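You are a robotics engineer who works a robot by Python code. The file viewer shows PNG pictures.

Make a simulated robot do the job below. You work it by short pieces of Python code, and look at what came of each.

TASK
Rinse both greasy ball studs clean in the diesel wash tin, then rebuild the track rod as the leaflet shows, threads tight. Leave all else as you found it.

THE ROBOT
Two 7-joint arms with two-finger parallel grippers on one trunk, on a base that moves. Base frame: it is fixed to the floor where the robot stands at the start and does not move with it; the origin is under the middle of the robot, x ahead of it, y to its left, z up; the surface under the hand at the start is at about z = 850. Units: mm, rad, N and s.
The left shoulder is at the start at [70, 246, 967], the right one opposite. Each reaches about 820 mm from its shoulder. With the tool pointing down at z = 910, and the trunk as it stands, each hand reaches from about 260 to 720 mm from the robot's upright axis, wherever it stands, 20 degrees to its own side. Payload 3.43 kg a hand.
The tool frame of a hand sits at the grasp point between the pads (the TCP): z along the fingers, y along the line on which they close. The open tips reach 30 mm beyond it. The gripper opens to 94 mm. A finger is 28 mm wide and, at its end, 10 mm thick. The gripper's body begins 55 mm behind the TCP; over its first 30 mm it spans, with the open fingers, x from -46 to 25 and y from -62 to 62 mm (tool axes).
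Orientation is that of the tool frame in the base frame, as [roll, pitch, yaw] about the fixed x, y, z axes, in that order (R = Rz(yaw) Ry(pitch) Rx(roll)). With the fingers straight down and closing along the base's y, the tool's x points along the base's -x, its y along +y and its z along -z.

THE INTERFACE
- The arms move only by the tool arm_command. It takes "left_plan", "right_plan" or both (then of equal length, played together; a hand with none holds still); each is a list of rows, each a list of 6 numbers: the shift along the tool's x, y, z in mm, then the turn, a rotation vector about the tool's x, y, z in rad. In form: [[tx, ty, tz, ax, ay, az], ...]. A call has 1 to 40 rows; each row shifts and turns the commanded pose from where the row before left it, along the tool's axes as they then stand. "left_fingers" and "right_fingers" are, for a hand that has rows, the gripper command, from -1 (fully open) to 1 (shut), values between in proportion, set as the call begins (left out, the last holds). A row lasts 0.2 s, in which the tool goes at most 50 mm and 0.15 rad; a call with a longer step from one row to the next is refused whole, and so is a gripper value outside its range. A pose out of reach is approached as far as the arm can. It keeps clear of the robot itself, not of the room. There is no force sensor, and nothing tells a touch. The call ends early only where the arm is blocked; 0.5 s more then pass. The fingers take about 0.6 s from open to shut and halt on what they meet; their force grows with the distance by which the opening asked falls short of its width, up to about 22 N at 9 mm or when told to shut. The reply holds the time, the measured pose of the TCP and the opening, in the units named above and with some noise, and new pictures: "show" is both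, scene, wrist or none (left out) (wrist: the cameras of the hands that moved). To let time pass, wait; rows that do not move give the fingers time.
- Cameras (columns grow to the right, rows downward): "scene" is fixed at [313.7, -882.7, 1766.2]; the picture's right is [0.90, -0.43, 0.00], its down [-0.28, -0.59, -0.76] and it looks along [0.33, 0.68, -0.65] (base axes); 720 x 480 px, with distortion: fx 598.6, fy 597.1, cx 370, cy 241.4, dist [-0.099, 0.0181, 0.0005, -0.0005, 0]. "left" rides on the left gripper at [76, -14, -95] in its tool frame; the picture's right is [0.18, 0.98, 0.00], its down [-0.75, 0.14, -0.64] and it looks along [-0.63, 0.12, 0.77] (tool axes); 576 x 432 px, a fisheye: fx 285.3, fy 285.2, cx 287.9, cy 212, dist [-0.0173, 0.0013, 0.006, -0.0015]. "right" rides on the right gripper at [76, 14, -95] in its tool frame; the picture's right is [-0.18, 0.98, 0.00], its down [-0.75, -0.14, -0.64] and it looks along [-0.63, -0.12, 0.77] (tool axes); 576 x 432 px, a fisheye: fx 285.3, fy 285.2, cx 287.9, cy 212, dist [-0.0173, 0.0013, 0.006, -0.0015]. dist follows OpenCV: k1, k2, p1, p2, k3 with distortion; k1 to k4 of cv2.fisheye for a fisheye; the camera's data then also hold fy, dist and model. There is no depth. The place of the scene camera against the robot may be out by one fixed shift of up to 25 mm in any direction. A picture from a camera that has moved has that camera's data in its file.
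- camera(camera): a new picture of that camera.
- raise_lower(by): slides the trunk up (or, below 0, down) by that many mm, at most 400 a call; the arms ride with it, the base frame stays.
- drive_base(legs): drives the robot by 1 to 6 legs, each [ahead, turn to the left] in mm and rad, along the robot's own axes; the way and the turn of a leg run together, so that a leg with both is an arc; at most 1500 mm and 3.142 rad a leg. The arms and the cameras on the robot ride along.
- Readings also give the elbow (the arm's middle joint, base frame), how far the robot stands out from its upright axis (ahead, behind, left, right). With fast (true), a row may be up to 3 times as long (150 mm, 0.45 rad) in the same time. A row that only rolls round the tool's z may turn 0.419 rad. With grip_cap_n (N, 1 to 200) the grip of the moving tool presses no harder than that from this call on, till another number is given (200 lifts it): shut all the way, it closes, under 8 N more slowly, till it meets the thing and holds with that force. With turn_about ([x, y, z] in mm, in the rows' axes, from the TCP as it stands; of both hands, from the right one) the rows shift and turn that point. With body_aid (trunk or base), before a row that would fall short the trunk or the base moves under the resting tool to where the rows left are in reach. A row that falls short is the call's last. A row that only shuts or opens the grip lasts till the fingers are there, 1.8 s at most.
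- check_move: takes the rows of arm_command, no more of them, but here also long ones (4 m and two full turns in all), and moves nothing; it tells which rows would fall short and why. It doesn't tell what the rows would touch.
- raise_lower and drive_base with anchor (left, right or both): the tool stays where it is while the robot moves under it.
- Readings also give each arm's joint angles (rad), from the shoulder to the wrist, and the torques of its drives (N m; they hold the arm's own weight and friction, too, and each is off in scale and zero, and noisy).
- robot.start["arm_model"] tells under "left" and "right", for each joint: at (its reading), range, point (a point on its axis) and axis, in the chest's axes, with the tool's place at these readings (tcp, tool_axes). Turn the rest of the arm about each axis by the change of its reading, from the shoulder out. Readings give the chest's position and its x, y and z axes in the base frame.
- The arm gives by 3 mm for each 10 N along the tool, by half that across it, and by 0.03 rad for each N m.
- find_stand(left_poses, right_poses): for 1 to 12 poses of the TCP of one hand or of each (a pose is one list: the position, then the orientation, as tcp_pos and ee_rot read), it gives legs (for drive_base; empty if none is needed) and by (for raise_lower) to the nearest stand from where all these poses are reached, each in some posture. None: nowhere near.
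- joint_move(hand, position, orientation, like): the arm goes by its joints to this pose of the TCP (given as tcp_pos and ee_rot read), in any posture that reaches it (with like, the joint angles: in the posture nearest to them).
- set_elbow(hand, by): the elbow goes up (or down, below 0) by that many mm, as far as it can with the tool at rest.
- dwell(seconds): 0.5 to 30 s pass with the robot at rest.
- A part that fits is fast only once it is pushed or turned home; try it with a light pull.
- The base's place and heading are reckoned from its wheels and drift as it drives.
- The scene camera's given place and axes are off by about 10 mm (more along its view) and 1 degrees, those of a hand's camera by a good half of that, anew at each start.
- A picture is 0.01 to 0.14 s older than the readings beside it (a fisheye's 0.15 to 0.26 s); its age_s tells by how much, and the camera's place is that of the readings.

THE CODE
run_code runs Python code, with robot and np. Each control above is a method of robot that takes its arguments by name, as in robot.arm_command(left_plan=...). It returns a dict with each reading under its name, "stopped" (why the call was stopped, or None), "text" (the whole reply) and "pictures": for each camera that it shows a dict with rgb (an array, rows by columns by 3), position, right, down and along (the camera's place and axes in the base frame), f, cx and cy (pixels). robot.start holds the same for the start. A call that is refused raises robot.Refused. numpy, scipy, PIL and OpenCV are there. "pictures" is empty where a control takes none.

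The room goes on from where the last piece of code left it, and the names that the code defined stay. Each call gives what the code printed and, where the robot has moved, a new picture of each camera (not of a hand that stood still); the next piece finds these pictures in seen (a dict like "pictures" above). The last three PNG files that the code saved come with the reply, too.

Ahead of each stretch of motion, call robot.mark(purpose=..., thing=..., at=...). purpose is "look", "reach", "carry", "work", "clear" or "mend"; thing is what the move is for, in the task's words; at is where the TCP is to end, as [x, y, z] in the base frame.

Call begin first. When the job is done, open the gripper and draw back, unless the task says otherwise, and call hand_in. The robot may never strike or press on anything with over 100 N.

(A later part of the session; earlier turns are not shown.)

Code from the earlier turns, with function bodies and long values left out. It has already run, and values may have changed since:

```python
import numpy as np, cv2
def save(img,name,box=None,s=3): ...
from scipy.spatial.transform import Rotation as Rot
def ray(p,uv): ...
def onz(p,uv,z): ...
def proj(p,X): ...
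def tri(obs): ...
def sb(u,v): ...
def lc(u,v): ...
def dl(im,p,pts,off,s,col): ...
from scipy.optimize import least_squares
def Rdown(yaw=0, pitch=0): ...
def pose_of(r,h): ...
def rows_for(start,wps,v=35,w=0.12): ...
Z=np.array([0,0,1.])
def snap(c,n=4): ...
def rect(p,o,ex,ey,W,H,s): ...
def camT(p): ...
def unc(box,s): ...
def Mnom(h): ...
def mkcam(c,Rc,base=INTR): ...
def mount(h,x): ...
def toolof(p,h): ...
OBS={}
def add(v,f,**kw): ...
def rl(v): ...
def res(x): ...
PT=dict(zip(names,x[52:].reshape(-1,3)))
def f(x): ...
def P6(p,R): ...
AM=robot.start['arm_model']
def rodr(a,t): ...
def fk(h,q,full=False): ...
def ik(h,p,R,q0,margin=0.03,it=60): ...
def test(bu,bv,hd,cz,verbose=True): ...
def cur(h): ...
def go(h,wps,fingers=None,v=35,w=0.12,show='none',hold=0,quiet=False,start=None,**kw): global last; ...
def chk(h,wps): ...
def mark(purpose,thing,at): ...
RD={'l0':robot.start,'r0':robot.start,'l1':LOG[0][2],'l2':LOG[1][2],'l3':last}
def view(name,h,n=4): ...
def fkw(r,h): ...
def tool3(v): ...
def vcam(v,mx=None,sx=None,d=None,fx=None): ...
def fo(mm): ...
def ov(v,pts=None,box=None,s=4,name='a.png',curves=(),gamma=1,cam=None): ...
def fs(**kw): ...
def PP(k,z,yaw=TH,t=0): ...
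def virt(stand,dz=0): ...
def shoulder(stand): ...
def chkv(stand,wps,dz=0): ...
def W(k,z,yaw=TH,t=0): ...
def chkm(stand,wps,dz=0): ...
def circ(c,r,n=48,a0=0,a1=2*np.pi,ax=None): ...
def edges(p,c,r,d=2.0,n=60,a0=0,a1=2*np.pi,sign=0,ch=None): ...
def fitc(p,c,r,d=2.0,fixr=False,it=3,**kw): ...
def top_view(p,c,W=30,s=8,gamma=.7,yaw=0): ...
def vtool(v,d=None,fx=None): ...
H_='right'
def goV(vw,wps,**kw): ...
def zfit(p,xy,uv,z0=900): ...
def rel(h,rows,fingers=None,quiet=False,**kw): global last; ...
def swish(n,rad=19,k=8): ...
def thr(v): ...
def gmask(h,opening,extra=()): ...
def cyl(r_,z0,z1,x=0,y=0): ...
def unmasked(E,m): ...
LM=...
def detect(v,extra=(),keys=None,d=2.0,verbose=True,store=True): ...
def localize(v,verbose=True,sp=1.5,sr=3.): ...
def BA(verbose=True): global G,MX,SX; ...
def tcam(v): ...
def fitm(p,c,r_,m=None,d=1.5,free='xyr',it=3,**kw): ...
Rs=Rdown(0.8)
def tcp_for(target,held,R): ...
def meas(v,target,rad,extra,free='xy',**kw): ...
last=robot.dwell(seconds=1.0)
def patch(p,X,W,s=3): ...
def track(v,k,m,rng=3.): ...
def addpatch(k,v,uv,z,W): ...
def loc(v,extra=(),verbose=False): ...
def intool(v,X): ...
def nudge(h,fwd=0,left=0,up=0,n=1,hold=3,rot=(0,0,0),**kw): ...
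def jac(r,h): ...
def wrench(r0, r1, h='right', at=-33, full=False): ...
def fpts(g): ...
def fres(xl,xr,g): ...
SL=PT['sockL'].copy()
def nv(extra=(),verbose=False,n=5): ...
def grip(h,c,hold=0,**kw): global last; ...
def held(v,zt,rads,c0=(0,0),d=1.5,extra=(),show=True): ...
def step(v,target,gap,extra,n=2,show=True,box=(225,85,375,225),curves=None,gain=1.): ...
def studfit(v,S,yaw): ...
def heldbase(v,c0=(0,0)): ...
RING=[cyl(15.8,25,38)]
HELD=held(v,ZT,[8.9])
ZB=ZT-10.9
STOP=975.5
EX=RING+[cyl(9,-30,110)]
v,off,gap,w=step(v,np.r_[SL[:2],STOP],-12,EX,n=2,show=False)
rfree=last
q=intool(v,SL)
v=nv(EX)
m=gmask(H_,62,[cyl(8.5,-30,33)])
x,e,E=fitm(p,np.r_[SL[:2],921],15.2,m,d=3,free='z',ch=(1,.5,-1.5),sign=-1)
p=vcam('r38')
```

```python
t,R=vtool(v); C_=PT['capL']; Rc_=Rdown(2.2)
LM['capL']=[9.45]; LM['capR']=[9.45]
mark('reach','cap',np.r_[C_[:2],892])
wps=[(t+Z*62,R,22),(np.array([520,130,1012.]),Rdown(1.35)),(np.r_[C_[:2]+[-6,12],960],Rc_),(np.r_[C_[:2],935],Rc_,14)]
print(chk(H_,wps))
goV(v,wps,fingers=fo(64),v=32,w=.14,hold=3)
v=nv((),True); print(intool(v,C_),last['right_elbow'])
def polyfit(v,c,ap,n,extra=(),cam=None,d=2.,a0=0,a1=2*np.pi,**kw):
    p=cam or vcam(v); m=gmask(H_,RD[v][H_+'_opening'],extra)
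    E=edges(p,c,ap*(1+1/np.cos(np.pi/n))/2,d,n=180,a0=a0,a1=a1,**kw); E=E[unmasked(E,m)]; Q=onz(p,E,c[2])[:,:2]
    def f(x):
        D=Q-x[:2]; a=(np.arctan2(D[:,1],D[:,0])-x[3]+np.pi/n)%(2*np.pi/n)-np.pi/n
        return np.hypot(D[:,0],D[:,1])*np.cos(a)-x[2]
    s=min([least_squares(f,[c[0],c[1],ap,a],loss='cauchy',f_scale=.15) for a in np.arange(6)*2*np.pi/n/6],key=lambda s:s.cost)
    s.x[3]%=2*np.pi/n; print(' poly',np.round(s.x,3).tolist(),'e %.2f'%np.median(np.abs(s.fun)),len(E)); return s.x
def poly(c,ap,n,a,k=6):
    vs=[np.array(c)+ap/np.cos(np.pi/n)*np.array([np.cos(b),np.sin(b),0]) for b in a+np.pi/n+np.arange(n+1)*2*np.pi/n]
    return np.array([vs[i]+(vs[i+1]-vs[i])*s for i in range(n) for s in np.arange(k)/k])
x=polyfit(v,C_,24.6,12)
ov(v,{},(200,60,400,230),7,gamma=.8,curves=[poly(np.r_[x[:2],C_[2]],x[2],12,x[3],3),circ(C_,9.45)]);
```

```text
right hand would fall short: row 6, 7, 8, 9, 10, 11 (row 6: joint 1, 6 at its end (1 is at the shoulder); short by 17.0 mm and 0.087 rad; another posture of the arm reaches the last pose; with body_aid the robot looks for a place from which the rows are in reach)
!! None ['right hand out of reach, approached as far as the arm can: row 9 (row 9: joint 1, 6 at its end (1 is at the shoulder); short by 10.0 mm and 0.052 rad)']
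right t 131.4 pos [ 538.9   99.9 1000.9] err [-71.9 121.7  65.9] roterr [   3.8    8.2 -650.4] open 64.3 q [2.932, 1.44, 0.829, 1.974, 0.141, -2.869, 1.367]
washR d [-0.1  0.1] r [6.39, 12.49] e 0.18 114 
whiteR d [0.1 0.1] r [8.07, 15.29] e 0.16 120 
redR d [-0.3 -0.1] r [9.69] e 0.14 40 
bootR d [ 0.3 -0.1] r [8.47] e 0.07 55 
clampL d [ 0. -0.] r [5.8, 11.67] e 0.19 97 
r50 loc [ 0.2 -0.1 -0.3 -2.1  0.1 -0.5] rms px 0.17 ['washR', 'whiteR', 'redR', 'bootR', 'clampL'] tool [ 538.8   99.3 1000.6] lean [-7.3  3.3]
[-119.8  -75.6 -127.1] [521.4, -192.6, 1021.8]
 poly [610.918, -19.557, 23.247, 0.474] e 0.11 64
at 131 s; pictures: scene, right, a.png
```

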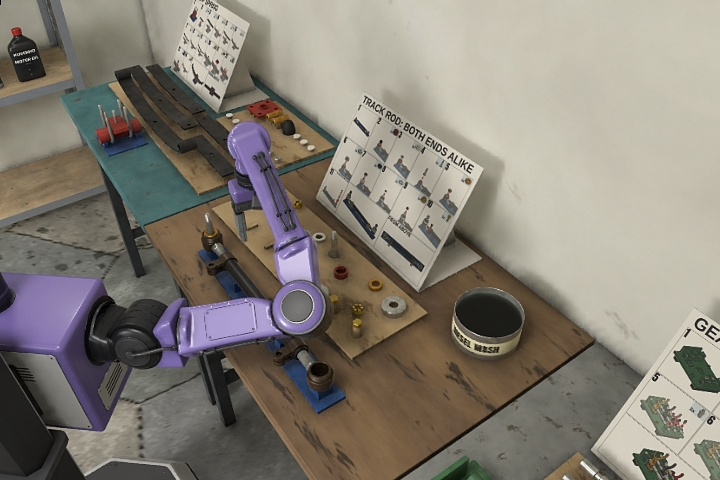

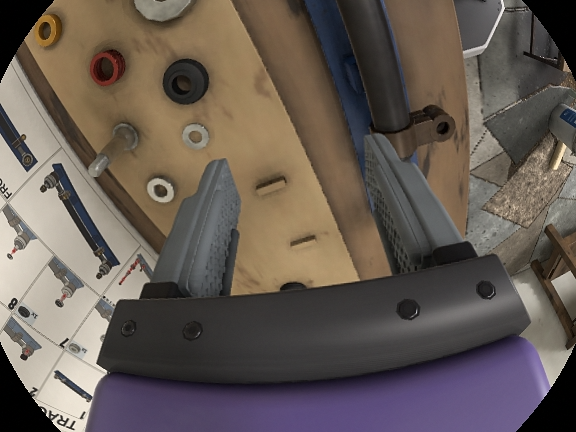

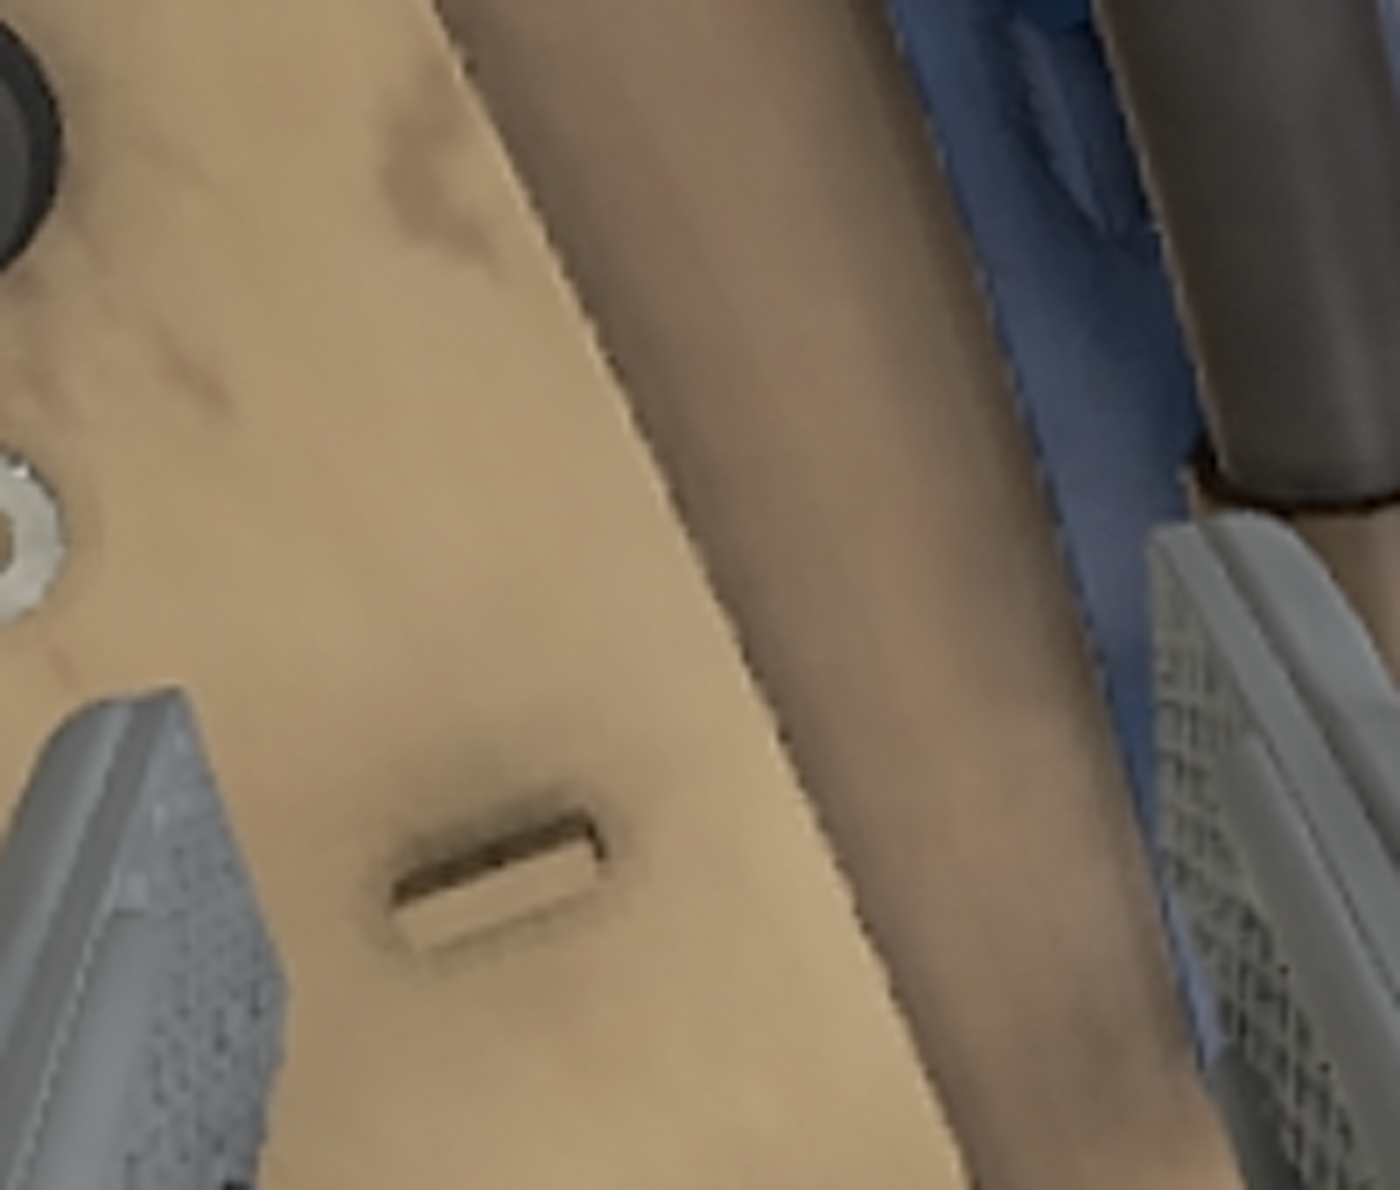

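```python
np.set_printoptions(precision=2)
def tochest(p,R):
    A=np.array(last['chest axes']).T; return A.T@(np.array(p)-last['chest position']),A.T@R
def manifold(p,R,q0,n=40):
    pc,Rc=tochest(p,R); lim=np.array(AM['right']['range']); 
    def solve(q):
        for i in range(40):
            P_,Rt_,pts,axs=fk('right',q,True); e=np.r_[pc-P_,200*Rot.from_matrix(Rc@Rt_.T).as_rotvec()]
            J=np.vstack([np.cross(axs,P_-pts).T,200*axs.T])
            if np.linalg.norm(e)<.1: break
            dq=J.T@np.linalg.solve(J@J.T+20*np.eye(6),e); q=q+dq*min(1,.3/np.abs(dq).max())
        return q,J,pts
    q,J,pts=solve(np.array(q0,float)); out=[]
    for sg in (-1,1):
        qq,JJ=q.copy(),J; prev=np.linalg.svd(J)[2][-1]*sg
        for i in range(n):
            nn=np.linalg.svd(JJ)[2][-1]; nn*=np.sign(nn@prev); prev=nn
            qq,JJ,pts=solve(qq+.12*nn); out.append((sg*(i+1),qq.copy(),pts[3][2]+last['chest position'][2],np.minimum(qq-lim[:,0],lim[:,1]-qq)[:6].min()))
    return sorted(out,key=lambda a:a[0])
for nm,p_,R_2 in [('now',*cur(H_)),('cap',np.r_[C_[:2],935],Rc_),('sock hi',np.r_[SL[:2],1015],Rs),('clamp',np.r_[PT['clampL'][:2],940],Rs)]:
    print(nm)
    for i,q,ez,mg in manifold(p_,R_2,last['right_joint angles'],30)[::2]:
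        if mg>-0.05: print('  ',i,q,round(ez),round(mg,2))
np.set_printoptions(precision=1)
```

```text
now
   1 [ 2.99  1.43  0.76  1.97  0.1  -2.82  1.32] 1024 -0.02
cap
   -28 [ 0.47  2.61  2.47  2.01 -0.26 -1.55 -0.99] 1191 -0.04
   -26 [ 0.57  2.5   2.48  2.01 -0.33 -1.66 -0.86] 1166 0.06
   -24 [ 0.68  2.4   2.48  2.01 -0.38 -1.79 -0.73] 1137 0.08
   -22 [ 0.79  2.29  2.46  2.01 -0.41 -1.92 -0.6 ] 1108 0.1
   -20 [ 0.92  2.2   2.43  2.01 -0.42 -2.05 -0.48] 1079 0.14
   -18 [ 1.05  2.12  2.37  2.01 -0.41 -2.19 -0.36] 1053 0.19
   -16 [ 1.18  2.06  2.3   2.01 -0.38 -2.31 -0.25] 1029 0.26
   -14 [ 1.32  2.01  2.22  2.01 -0.34 -2.44 -0.14] 1009 0.35
   -12 [ 1.46  1.97  2.13  2.01 -0.29 -2.56 -0.03] 993 0.31
   -10 [ 1.59  1.94  2.03  2.01 -0.23 -2.68  0.08] 979 0.19
   -8 [ 1.71  1.92  1.95  2.01 -0.15 -2.8   0.2 ] 968 0.07
sock hi
   -4 [ 2.93  0.87  0.66  1.89 -0.13 -2.02  1.58] 1159 0.04
   -2 [ 2.82  0.94  0.8   1.89 -0.14 -2.12  1.69] 1140 0.14
   1 [ 2.65  1.01  1.02  1.89 -0.14 -2.26  1.84] 1113 0.32
   3 [ 2.52  1.05  1.17  1.89 -0.12 -2.35  1.94] 1097 0.44
   5 [ 2.4   1.07  1.32  1.89 -0.1  -2.44  2.04] 1083 0.42
   7 [ 2.27  1.08  1.47  1.89 -0.06 -2.53  2.14] 1070 0.33
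   9 [ 2.15  1.08  1.61  1.89 -0.01 -2.64  2.25] 1057 0.23
   11 [ 2.05  1.08  1.73  1.89  0.05 -2.75  2.37] 1046 0.12
   13 [ 1.96  1.07  1.83  1.89  0.14 -2.87  2.5 ] 1037 -0.01
clamp
   -2 [ 3.01  1.37  0.67  2.33 -0.22 -2.26  1.96] 1039 -0.05
   1 [ 2.78  1.41  0.92  2.33 -0.2  -2.34  2.04] 1025 0.18
   3 [ 2.62  1.43  1.09  2.33 -0.18 -2.38  2.08] 1018 0.18
   5 [ 2.46  1.44  1.25  2.33 -0.16 -2.42  2.12] 1012 0.18
   7 [ 2.29  1.44  1.42  2.33 -0.15 -2.45  2.15] 1007 0.18
   9 [ 2.13  1.44  1.59  2.33 -0.13 -2.49  2.18] 1002 0.18
   11 [ 1.97  1.44  1.76  2.33 -0.11 -2.52  2.22] 997 0.18
   13 [ 1.8   1.44  1.92  2.33 -0.09 -2.56  2.26] 992 0.18
   15 [ 1.64  1.43  2.09  2.33 -0.06 -2.6   2.31] 986 0.18
   17 [ 1.49  1.41  2.25  2.33 -0.02 -2.66  2.37] 980 0.18
   19 [ 1.35  1.39  2.4   2.33  0.03 -2.74  2.44] 972 0.13
   21 [ 1.23  1.36  2.52  2.33  0.11 -2.84  2.55] 964 0.03
at 131 s; pictures: none, as the robot has not moved
```

```python
np.set_printoptions(precision=2)
def scan(p,R,dz):
    pc,Rc=tochest(np.array(p)-Z*dz,R); lim=np.array(AM['right']['range']); res=[]
    for q0 in ([2.5,0.9,1.0,1.9,-.2,-2.0,1.0],):
        for i,q,ez,mg in manifold(np.array(p)-Z*dz,R,q0,22): res.append((q,ez+dz,mg))
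    return res
T_=[('now',*cur(H_)),('cap',np.r_[C_[:2],892],Rc_),('cap hi',np.r_[C_[:2],990],Rc_),('sock hi',np.r_[SL[:2],1020],Rs),('sock lo',np.r_[SL[:2],940],Rs),('clampL',np.r_[PT['clampL'][:2],938],Rs),('clampL hi',np.r_[PT['clampL'][:2],985],Rs),('boltL',np.r_[PT['boltL'][:2],950],Rs),('nutL',np.r_[PT['nutL'][:2],890],Rs),('sockR',np.r_[PT['sockR'][:2],1020],Rdown(-.3)),('sockR lo',np.r_[PT['sockR'][:2],940],Rdown(-.3)),('clampR',np.r_[PT['clampR'][:2],938],Rdown(-.3)),('clampR hi',np.r_[PT['clampR'][:2],985],Rdown(-.3))]
for dz in (100,200):
    print('== dz',dz)
    for nm,p_,R_2 in T_:
        rs=scan(p_,R_2,dz); s=''.join('#' if m>.25 else '+' if m>.1 else '.' if m>0 else ' ' for q,e,m in rs); q,e,m=max(rs,key=lambda a:a[2])
        print('%-10s|%s|'%(nm,s),q,round(e),round(m,2))
np.set_printoptions(precision=1)
```

```text
== dz 100
now       |                    .+##################+.. | [ 2.24  1.64  1.32  2.16 -0.38 -2.5   1.03] 1066 0.35
cap       |#################++.                        | [ 2.21  2.13  1.19  2.15 -0.82 -2.43 -0.18] 981 0.37
cap hi    |############+++.                            | [ 1.59  2.01  1.9   2.08 -0.5  -2.4  -0.16] 1074 0.43
sock hi   |                 ..+++#################++.. | [ 2.5   1.13  0.98  2.08 -0.46 -2.01  1.76] 1173 0.43
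sock lo   |...............++++######################+++| [ 2.6   1.08  0.64  2.18 -0.71 -1.65  1.57] 1184 0.34
clampL    |                    ........................| [ 2.86  1.56  0.51  2.48 -0.65 -2.11  1.89] 1077 0.03
clampL hi |                      ......................| [ 2.83  1.49  0.71  2.43 -0.44 -2.21  1.95] 1100 0.08
boltL     |##############++.                           | [ 1.8   2.15  1.66  2.07 -0.64 -2.39  1.06] 1039 0.42
nutL      |#####################################++.    | [ 1.79  0.88  1.24  1.08 -0.81 -1.8   0.97] 1101 1.05
sockR     |                                            | [ 1.73  2.71  2.03  2.18  0.03 -2.98  2.23] 1041 -0.14
sockR lo  |                                            | [ 1.99  2.79  1.78  2.27 -0.17 -3.06  2.24] 966 -0.22
clampR    |                                            | [ 2.01  2.82  1.76  2.55  0.   -3.11  2.57] 960 -0.26
clampR hi |                                            | [ 1.86  2.75  1.96  2.5   0.08 -2.97  2.5 ] 1005 -0.18
== dz 200
now       |               ...++#####################++.| [ 2.68  1.84  0.64  2.24 -0.79 -2.33  0.87] 1102 0.27
cap       |###################+++...                   | [ 2.07  2.15  1.    2.11 -1.25 -1.93 -0.51] 1087 0.4
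cap hi    |#################++.                        | [ 2.28  2.15  1.15  2.15 -0.8  -2.49 -0.14] 1070 0.37
sock hi   |.............+++++#######################+++| [ 2.61  1.05  0.57  2.19 -0.76 -1.54  1.53] 1291 0.33
sock lo   |#########################################++.| [ 2.64  0.56  0.17  2.19 -0.74 -0.83  1.15] 1371 0.32
clampL    |               .............................| [ 2.93  1.69  0.08  2.5  -1.12 -1.92  1.76] 1130 0.02
clampL hi |                  ..........................| [ 2.95  1.65  0.23  2.51 -0.9  -2.03  1.83] 1147 0.01
boltL     |##############++++..                        | [ 1.39  2.19  1.59  2.1  -1.03 -1.69  0.65] 1193 0.38
nutL      |#####################################++.    | [ 1.44  0.87  1.52  1.04 -1.06 -1.68  0.91] 1137 1.0
sockR     |                                            | [ 2.05  2.82  1.72  2.29 -0.25 -3.06  2.22] 1048 -0.25
sockR lo  |                                            | [ 1.35  2.86  1.44  2.29 -1.09 -1.54  1.19] 1221 -0.29
clampR    |                                            | [ 1.23  2.89  1.45  2.57 -1.16 -1.4   1.39] 1254 -0.32
clampR hi |                                            | [ 1.9   2.94  1.57  2.58 -0.78 -2.4   1.87] 1076 -0.37
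at 131 s; pictures: none, as the robot has not moved
```

```python
mark('mend','cap',cur(H_)[0])
last=robot.raise_lower(by=150,anchor='right'); print(last['stopped'],last['right_tcp_pos'],last['right_joint angles'],last['right_elbow'],last['chest position'])
wps=[(np.r_[C_[:2]+[-6,12],965],Rc_),(np.r_[C_[:2],935],Rc_,14)]
print(chk(H_,wps+[(np.r_[C_[:2],892],Rc_),(np.r_[C_[:2],990],Rc_),(np.r_[SL[:2],1025],Rdown(3.6)),(np.r_[SL[:2],1025],Rdown(5.0)),(np.r_[SL[:2],940],Rdown(5.0))]))
np.set_printoptions(precision=2)
for i,q,ez,mg in manifold(*cur(H_),last['right_joint angles'],30)[::3]: print('  ',i,q,round(ez),round(mg,2))
np.set_printoptions(precision=1)
```

```text
None [538.6, 99.0, 1000.6] [2.831, 1.791, 0.641, 2.215, -0.525, -2.541, 1.052] [514.1, -210.7, 1064.0] [14.9, -8.1, 1116.1]
every row is in reach
   -30 [ 0.4   2.05  2.79  2.21 -0.66 -1.65  0.41] 1242 -0.23
   -27 [ 0.57  1.89  2.69  2.21 -0.68 -1.85  0.55] 1197 -0.13
   -24 [ 0.8   1.79  2.51  2.21 -0.68 -1.99  0.65] 1165 0.05
   -21 [ 1.06  1.73  2.29  2.21 -0.67 -2.08  0.71] 1146 0.28
   -18 [ 1.31  1.71  2.05  2.21 -0.66 -2.14  0.76] 1133 0.3
   -15 [ 1.57  1.7   1.81  2.21 -0.65 -2.19  0.79] 1123 0.3
   -12 [ 1.83  1.69  1.56  2.21 -0.64 -2.24  0.82] 1115 0.3
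   -9 [ 2.09  1.7   1.32  2.21 -0.62 -2.28  0.86] 1106 0.3
   -6 [ 2.34  1.71  1.08  2.21 -0.61 -2.34  0.9 ] 1096 0.3
   -3 [ 2.6   1.74  0.84  2.21 -0.58 -2.41  0.96] 1084 0.3
   1 [ 2.9   1.81  0.58  2.21 -0.5  -2.59  1.09] 1060 0.06
   4 [ 3.05  1.88  0.46  2.21 -0.38 -2.79  1.26] 1039 -0.09
   7 [ 3.12  1.92  0.42  2.21 -0.2  -3.    1.47] 1027 -0.15
   10 [ 3.13  1.93  0.41  2.21  0.   -3.21  1.68] 1025 -0.35
   13 [ 3.09  1.9   0.44  2.21  0.22 -3.41  1.87] 1033 -0.55
   16 [ 2.99  1.84  0.51  2.21  0.43 -3.6   2.05] 1049 -0.74
   19 [ 2.82  1.78  0.65  2.21  0.6  -3.76  2.18] 1068 -0.9
   22 [ 2.59  1.73  0.85  2.21  0.72 -3.87  2.26] 1085 -1.01
   25 [ 2.34  1.71  1.08  2.21  0.8  -3.95  2.31] 1097 -1.08
   28 [ 2.09  1.7   1.32  2.21  0.86 -4.    2.34] 1106 -1.14
at 134 s; pictures: scene, left
```

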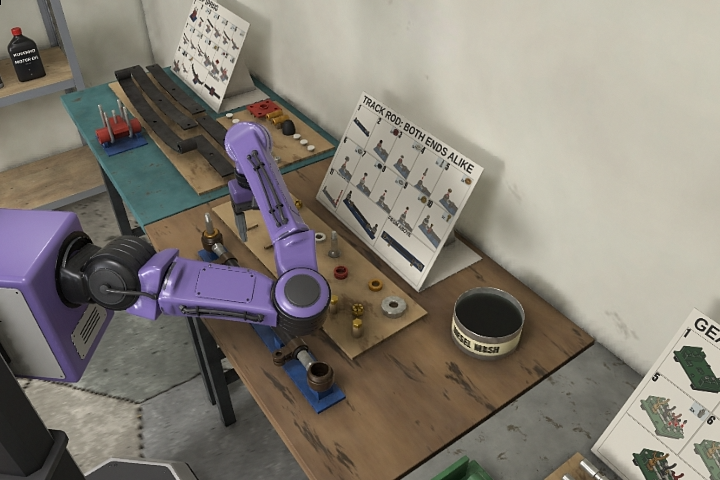

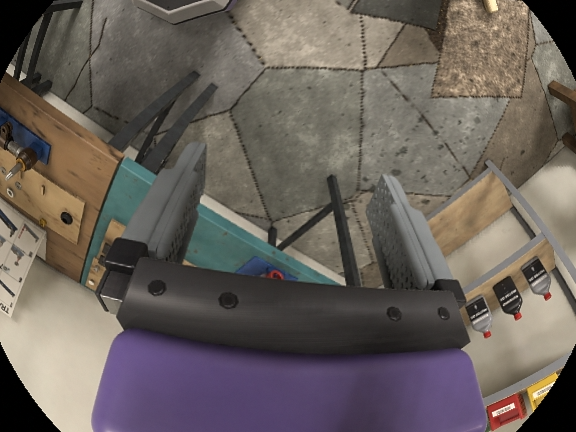

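```python
def sim(wps,q0=None,start=None):
    q=np.array(q0 if q0 is not None else last['right_joint angles'],float); p,R=start or cur(H_); A=np.array(last['chest axes']).T; out=[]
    for wp in wps:
        rows,_=rows_for((p,R),[wp],20,.1)
        for r_ in rows:
            p=p+R@np.array(r_[:3]); R=R@Rot.from_rotvec(r_[3:]).as_matrix(); pc,Rc=tochest(p,R)
            q,e=ik('right',pc,Rc,q,it=20); out.append(A@fk('right',q,True)[2][3]+last['chest position'])
        print('  ',np.round(q,2).tolist(),'e %.1f'%e,'elbow',out[-1],'min z %.0f'%min(o[2] for o in out))
    return q
path=wps+[(np.r_[C_[:2],892],Rc_),(np.r_[C_[:2],990],Rc_),(np.r_[SL[:2],1025],Rdown(3.6)),(np.r_[SL[:2],1025],Rdown(5.0)),(np.r_[SL[:2],940],Rdown(5.0))]
sim(path); print(); sim(path,[1.83,1.69,1.56,2.21,-.64,-2.24,.82]);
```

```text
[2.47, 2.13, 1.07, 2.15, -0.52, -2.83, 0.19] e 0.0 elbow [ 449.6 -267.2 1005.3] min z 1005
   [2.53, 2.23, 1.0, 2.14, -0.64, -2.83, 0.1] e 0.0 elbow [ 432.6 -265.7  978.5] min z 978
   [2.63, 2.37, 0.87, 2.14, -0.83, -2.83, 0.01] e 0.0 elbow [ 411.2 -251.4  939.9] min z 940
   [2.32, 2.07, 1.25, 2.12, -0.46, -2.79, 0.14] e 0.0 elbow [ 452.1 -277.6 1031.4] min z 940
   [2.57, 1.12, 0.79, 2.14, -0.6, -1.81, -1.15] e 0.0 elbow [ 527.5 -119.  1227.3] min z 940
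   [2.35, 1.19, 1.04, 2.14, -0.61, -1.94, -2.45] e 0.0 elbow [ 538.4 -116.  1198. ] min z 940
   [2.16, 1.21, 0.98, 2.19, -0.9, -1.72, -2.53] e 0.0 elbow [ 545.5 -111.8 1171.6] min z 940

   [1.96, 2.04, 1.41, 2.15, -0.77, -2.3, -0.2] e 0.0 elbow [ 447.2 -294.4 1072. ] min z 1072
   [2.01, 2.1, 1.3, 2.15, -0.89, -2.23, -0.3] e 0.2 elbow [ 435.8 -300.5 1058.5] min z 1059
   [2.05, 2.13, 1.15, 2.14, -1.07, -2.1, -0.4] e 0.0 elbow [ 429.  -301.6 1044.6] min z 1045
   [1.93, 2.04, 1.52, 2.12, -0.66, -2.4, -0.17] e 0.0 elbow [ 446.3 -296.4 1078.7] min z 1045
   [1.97, 1.23, 1.45, 2.14, -0.6, -2.12, -0.92] e 0.0 elbow [ 547.7 -109.3 1161. ] min z 1045
   [1.78, 1.23, 1.65, 2.14, -0.58, -2.2, -2.26] e 0.0 elbow [ 550.3 -105.1 1144.3] min z 1045
   [1.57, 1.27, 1.61, 2.19, -0.9, -1.96, -2.4] e 0.0 elbow [ 550.8 -112.7 1117.8] min z 1045
at 134 s; pictures: none, as the robot has not moved
```

```python
last=robot.set_elbow(hand='right',by=50); print(last['stopped'],last['right_tcp_pos'],last['right_joint angles'],last['right_elbow'])
def safe(wps,zmin=1010):
    c=chk(H_,wps); ok='every row' in c
    q=np.array(last['right_joint angles'],float); p,R=cur(H_); A=np.array(last['chest axes']).T; zz=[]
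    rows,_=rows_for((p,R),wps,25,.15)
    for r_ in rows:
        p=p+R@np.array(r_[:3]); R=R@Rot.from_rotvec(r_[3:]).as_matrix(); q,e=ik('right',*tochest(p,R),q,it=15); zz.append((A@fk('right',q,True)[2][3])[2]+last['chest position'][2])
    print(c[:200],'| elbow min z %.0f'%min(zz),np.round(q,2).tolist())
    assert ok and min(zz)>zmin,'path not safe'
wps=[(np.r_[C_[:2]+[-6,12],965],Rc_),(np.r_[C_[:2],935],Rc_,14)]
safe(wps+[(np.r_[C_[:2],892],Rc_)])
mark('reach','cap',np.r_[C_[:2],892])
go(H_,wps,v=30,w=.14,hold=3)
v=nv((),True); print(intool(v,C_),last['right_elbow'])
x=polyfit(v,C_,24.6,12)
ov(v,{},(200,60,400,230),7,gamma=.8,curves=[poly(np.r_[x[:2],C_[2]],x[2],12,x[3],3),circ(C_,9.45)]);
```

```text
None [539.7, 98.8, 1001.1] [1.92, 1.695, 1.48, 2.215, -0.634, -2.255, 0.834] [512.1, -227.3, 1111.9]
every row is in reach | elbow min z 1027 [2.16, 2.16, 1.09, 2.14, -1.06, -2.19, -0.36]
right t 138.1 pos [610.7 -21.6 935.6] err [-0.1  0.2  0.6] roterr [ 3.7 -1.7  5.6] open 64.3 q [2.096, 2.115, 1.246, 2.15, -0.881, -2.297, -0.271]
orR d [0.2 0.1] r [8.87] e 0.02 60 
redR d [ 0.1 -0.9] r [9.98] e 0.13 42 
capL d [-0.1  0.1] r [9.78] e 0.13 60 
r51 loc [ 0.5  0.4 -0.5  2.   0.2 -0.6] rms px 0.54 ['orR', 'redR', 'capL'] tool [611.1 -21.4 934.6] lean [1.4 5.5]
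[ -0.4   0.8 -62. ] [434.3, -294.9, 1044.1]
 poly [611.54, -22.318, 24.399, 0.481] e 0.21 176
at 138 s; pictures: scene, right, a.png
```

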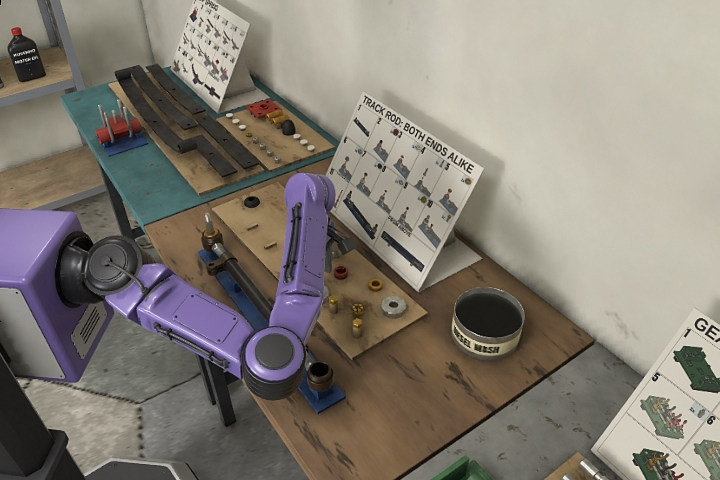

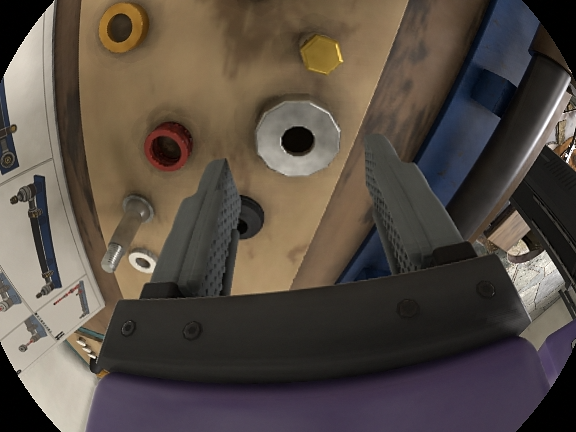

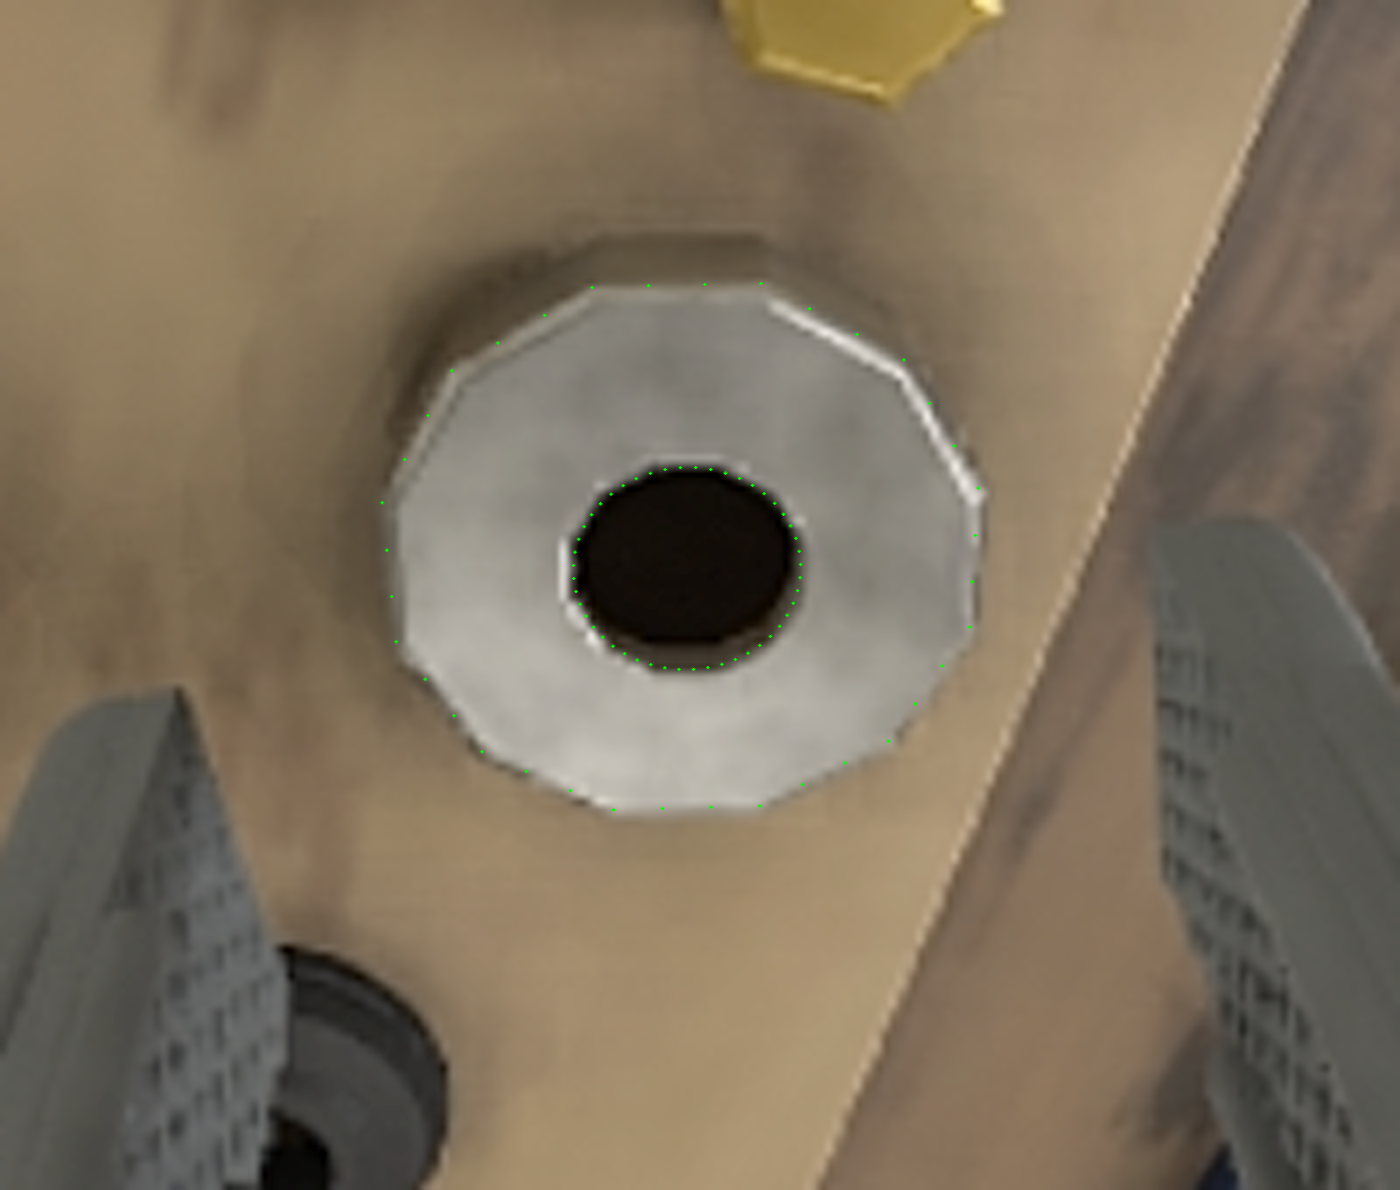

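```python
Rc_=Rdown(0.481+3*np.pi/6)
goV(v,[(np.r_[611.0,-21.9,912],Rc_,14),(np.r_[611.0,-21.9,893.8],Rc_,10)],hold=2)
grip(H_,1)
del LM['capL']; LM['redR']=[9.75]; CAP=[cyl(26,20,38)]
v=nv(CAP,True); ZT=intool(v,C_)[2]; HELD=held(v,ZT,[9.7]); ZB=ZT-15.6; print(ZT,ZB)
x=polyfit(v,np.r_[HELD,ZT],24.4,12,cam=tcam(v))
ov(v,{},(200,80,400,250),7,gamma=.8,cam=tcam(v),curves=[poly(np.r_[x[:2],ZT],x[2],12,x[3],3),poly(np.r_[x[:2],ZB],x[2],12,x[3],3),circ(np.r_[HELD,ZT],9.7)]);
```

```text
right t 139.4 pos [610.  -22.6 893. ] err [-1.  -0.7 -0.8] roterr [-6.9 -1.8 -3.2] open 64.3 q [2.101, 2.145, 1.126, 2.145, -1.056, -2.155, -0.218]
open 50.0 [609.8, -22.5, 893.0] None
orR d [-0. -0.] r [8.91] e 0.05 60 
redR d [ 0.2 -0.1] r [10.51] e 0.09 24 BAD
r52 loc [ 0.3  0.2  0.3 -0.  -0.2  0.1] rms px 0.01 ['orR'] tool [610.1 -22.7 893.3] lean [ 3.8 -7.9]
 held [1.0, 0.09, -20.66, 10.02] e 0.10 60
-20.656264746972255 -36.256264746972256
 poly [0.098, -0.699, 24.521, 0.509] e 0.18 130
at 140 s; pictures: scene, right, a.png
```

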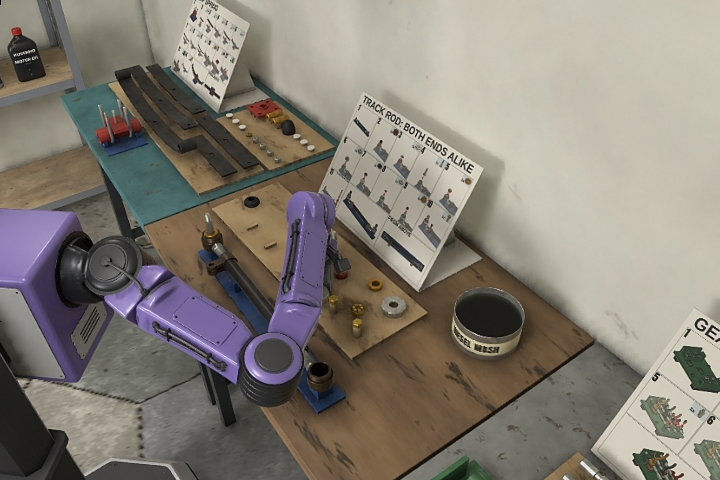

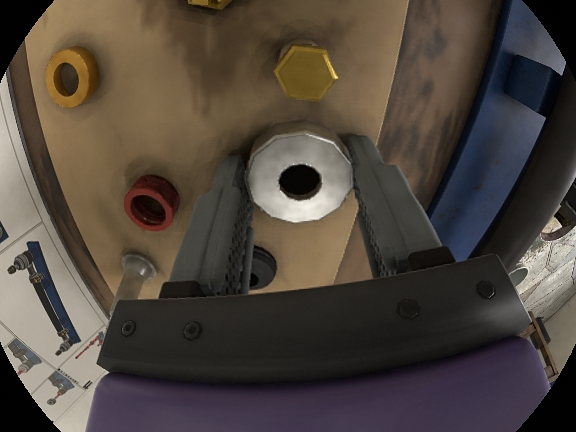

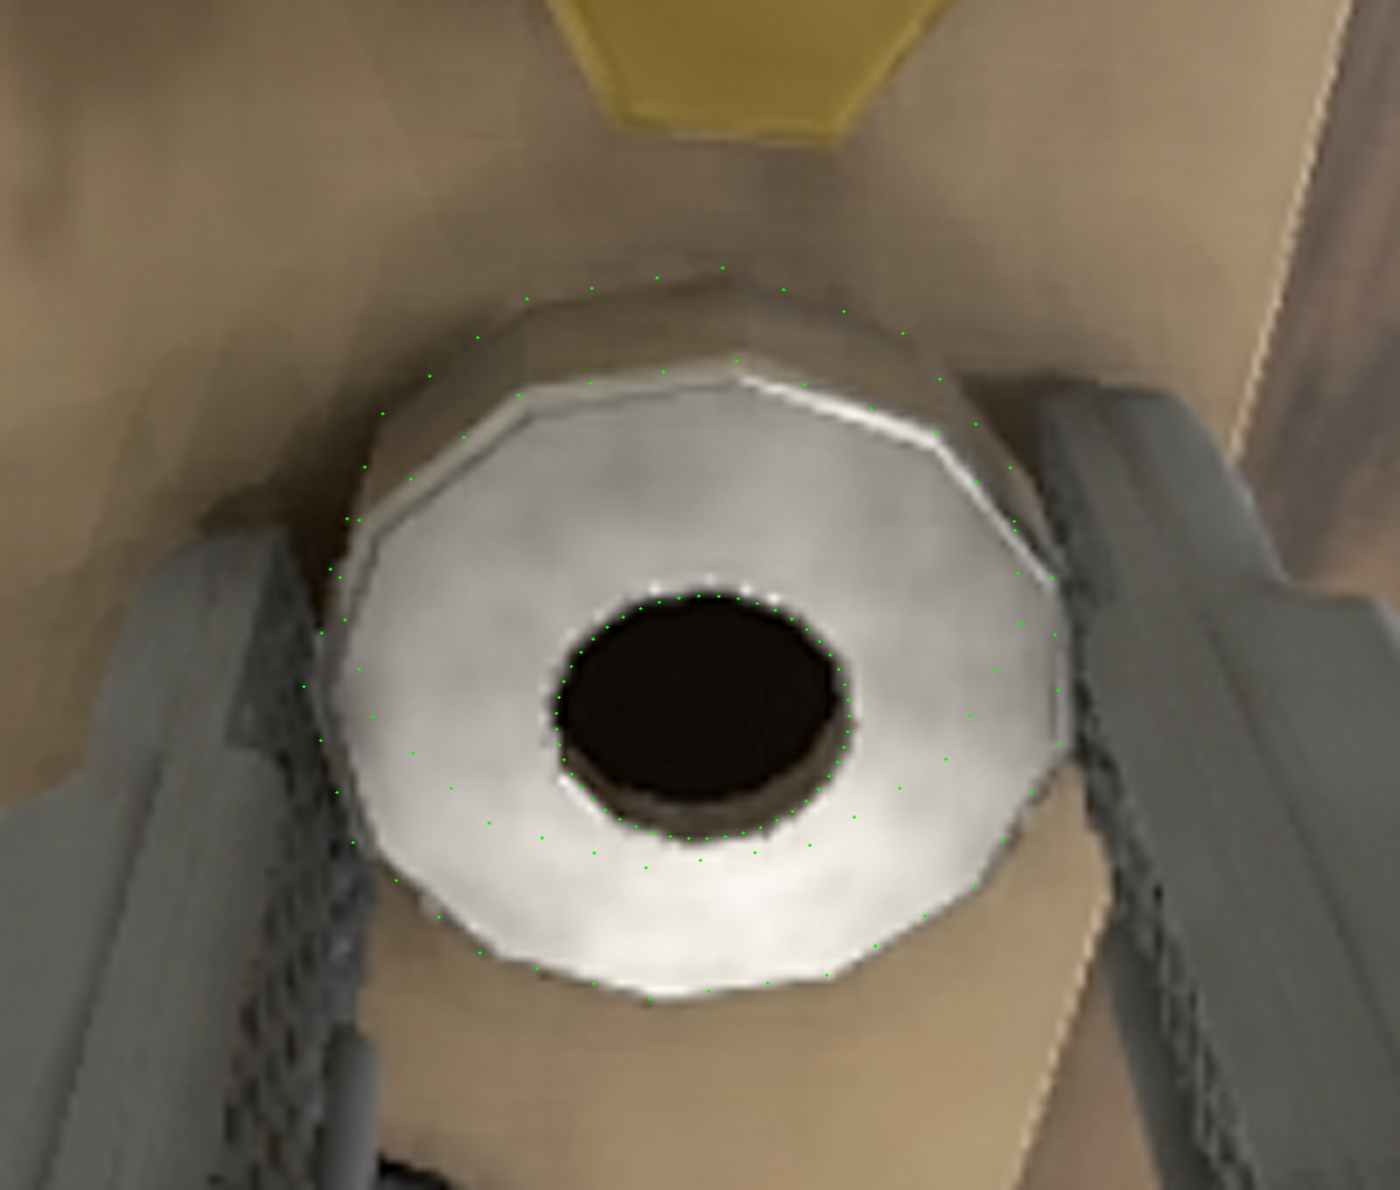

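```python
HELD=np.array([.85,0.]); t,R=vtool(v); YW=5.35; Rw=Rdown(YW)
pz=tcp_for(np.r_[SL[:2],STOP+7],[HELD[0],HELD[1],ZB],Rw)
wps=[(t+Z*25,R,13),(np.r_[t[:2]+[-10,15],975],Rdown(2.7)),(np.array([530,110,1022.]),Rdown(3.9)),(pz+Z*9,Rdown(YW-.1)),(pz,Rw,10)]
safe(wps+[(pz-Z*80,Rw)]); mark('carry','cap',np.r_[SL[:2],950])
goV(v,wps,v=32,w=.148,hold=3)
EX=CAP+[cyl(9,-30,110),cyl(25,80,125)]
v=nv(EX,True); print('socket',intool(v,SL),'stud top',intool(v,np.r_[SL[:2],STOP])); held(v,ZT,[9.9],HELD)
ov(v,{},(215,65,385,235),8,gamma=.6,curves=[circ(SL,19.0),circ(np.r_[SL[:2],STOP],4.5)]);
```

```text
every row is in reach | elbow min z 1041 [1.96, 1.25, 1.19, 2.19, -0.91, -1.8, -2.83]
right t 146.5 pos [ 449.5  208.1 1020.3] err [-1.9 -0.6  1.5] roterr [-0.4  0.5  3.6] open 50.0 q [2.142, 1.225, 1.248, 2.152, -0.618, -2.026, -2.737]
bootL d [0.  0.1] r [8.43] e 0.08 56 
kPFL ncc 0.64 [ 0.4 -0.2]
k2 ncc 0.98 [ 0.1 -0.2]
k3 ncc 0.85 [-0.2  0.2]
k4 ncc 0.72 None
r53 loc [ 0.8  0.1 -0.8 -0.7  0.  -1.3] rms px 0.15 ['bootL', 'k2', 'k3'] tool [ 451.2  207.4 1019.4] lean [-1.3 -0.9]
socket [ -0.1   1.1 -99.7] stud top [ -0.1   1.  -43.9]
 held [0.86, -0.19, -20.66, 9.69] e 0.10 56
at 147 s; pictures: scene, right, a.png
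```

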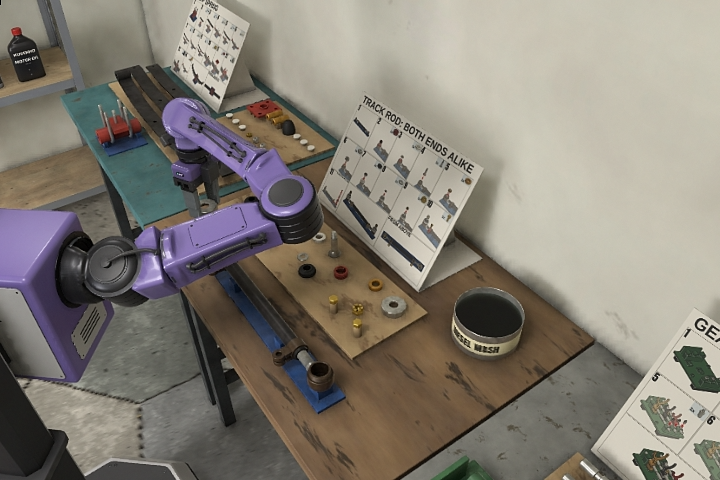

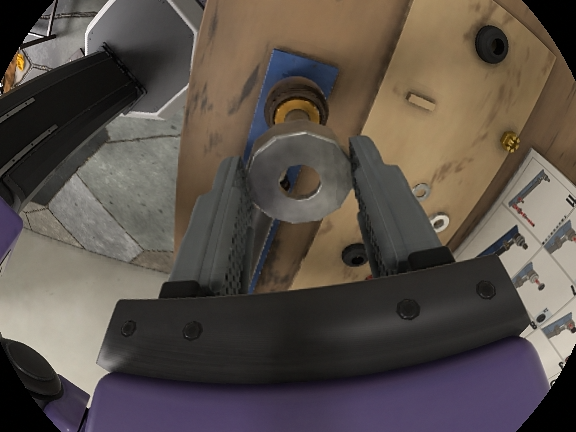

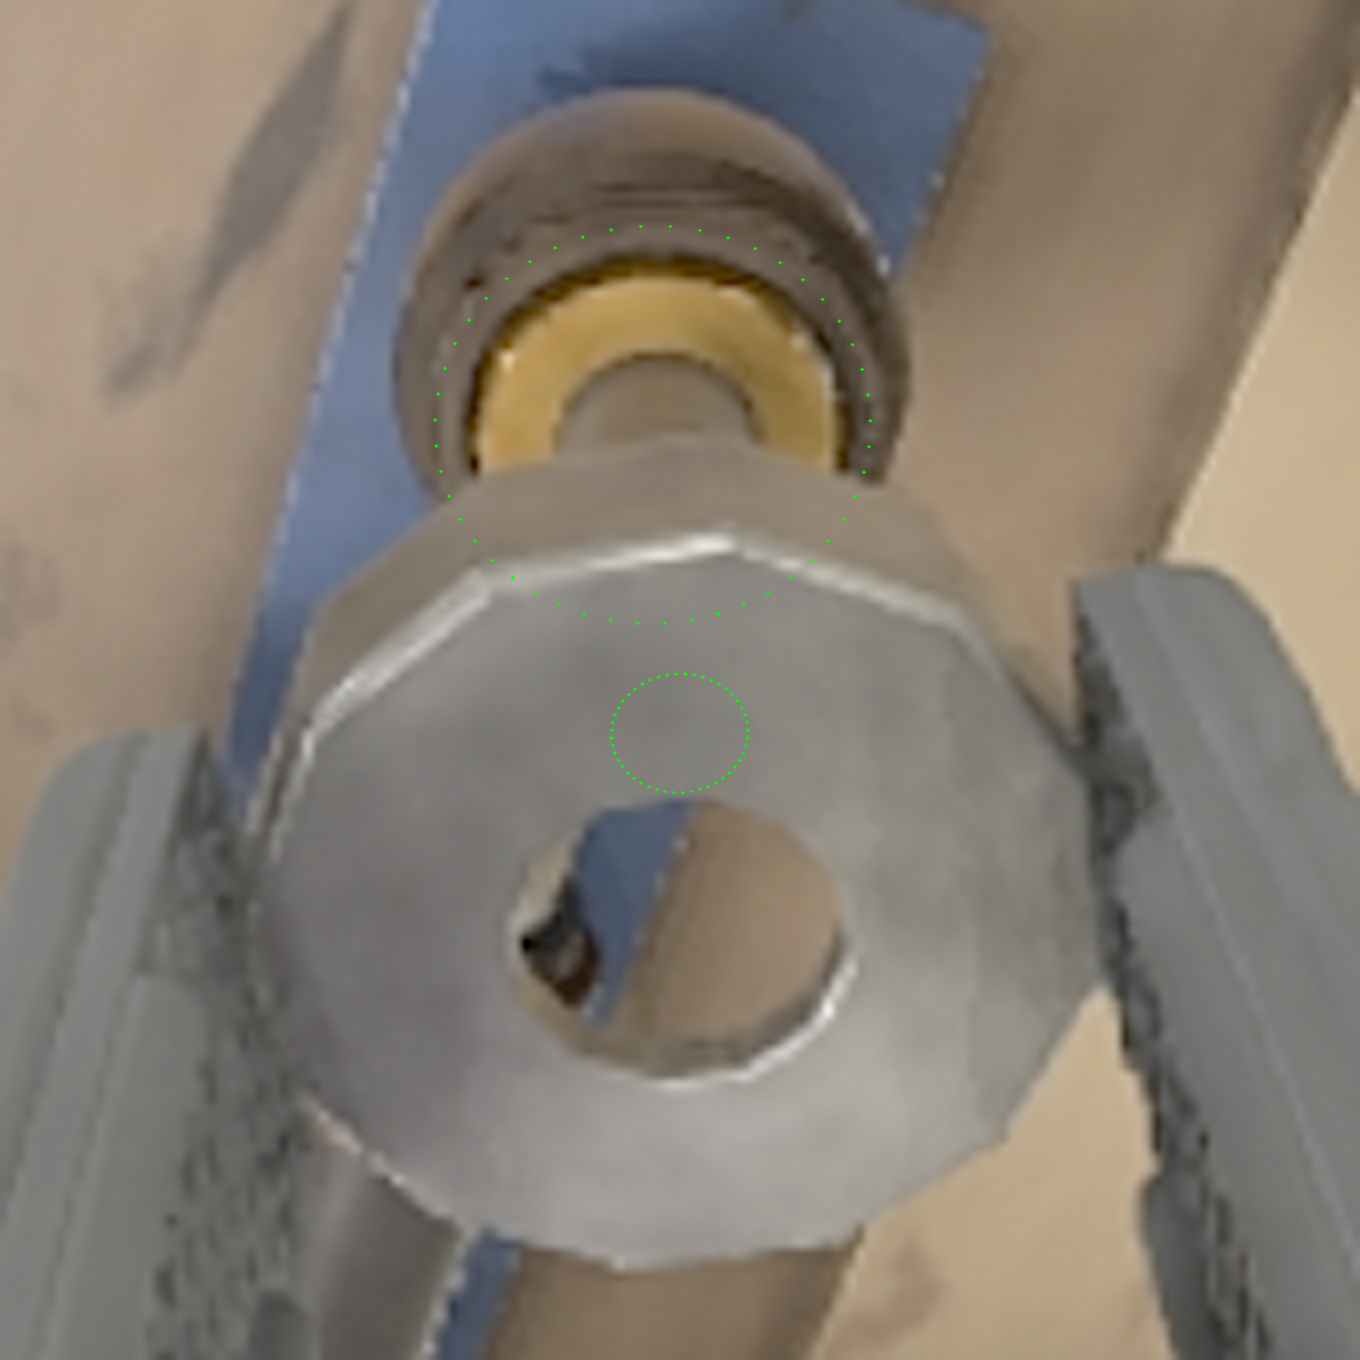

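```python
x,q,E=meas(v,SL,16.0,CAP,sign=1,n=120,d=1.2)
OBS[(v,'sockL')]=proj(vcam(v),x[:3]); localize(v)
p=vcam(v)
addpatch('kPFL2',v,proj(p,PT['kPFL']),854.8,8); addpatch('kPBL2',v,proj(p,PT['pBL']+[-1,-1.5,0]),854.8,8)
addpatch('krib2',v,proj(p,np.array([558,262,863.5])),863.5,13)
rfree=last
EX=CAP+[cyl(9,-30,110)]
v,off,gap,w=step(v,np.r_[SL[:2],STOP],-20,EX,n=3,show=False)
ov(v,{},(215,65,385,235),8,gamma=.6,curves=[circ(SL,19.0),circ(np.r_[SL[:2],STOP],4.5)]);
```

```text
world [451.21, 208.7, 919.74, 16.0] e 0.20 52 in tool (fwd,left,up) [-1.03, 0.97, -99.65]
r53 loc [ 1.4 -0.2 -0.5  0.4  2.7 -0.7] rms px 0.32 ['bootL', 'k2', 'k3', 'sockL'] tool [ 451.7  207.1 1019.6] lean [-3.9  0.2]
F [-2.5, 2.8, 0.2] M [-0.65, -0.6, -0.01] res [0.23, -0.2, -0.13, -0.08, 0.02, -0.01, 0.0]
r54 loc [ 0.4  0.7  0.1 -0.2  0.2 -0.3] rms px 0.20 ['bootL', 'k2', 'k3', 'kPFL2', 'kPBL2', 'krib2'] tool [451.9 210.7 991.9] lean [-1.6 -1.6]
  offset fwd,left [1.3, -1.59] gap -19.9
at 148 s; pictures: scene, right, a.png
```

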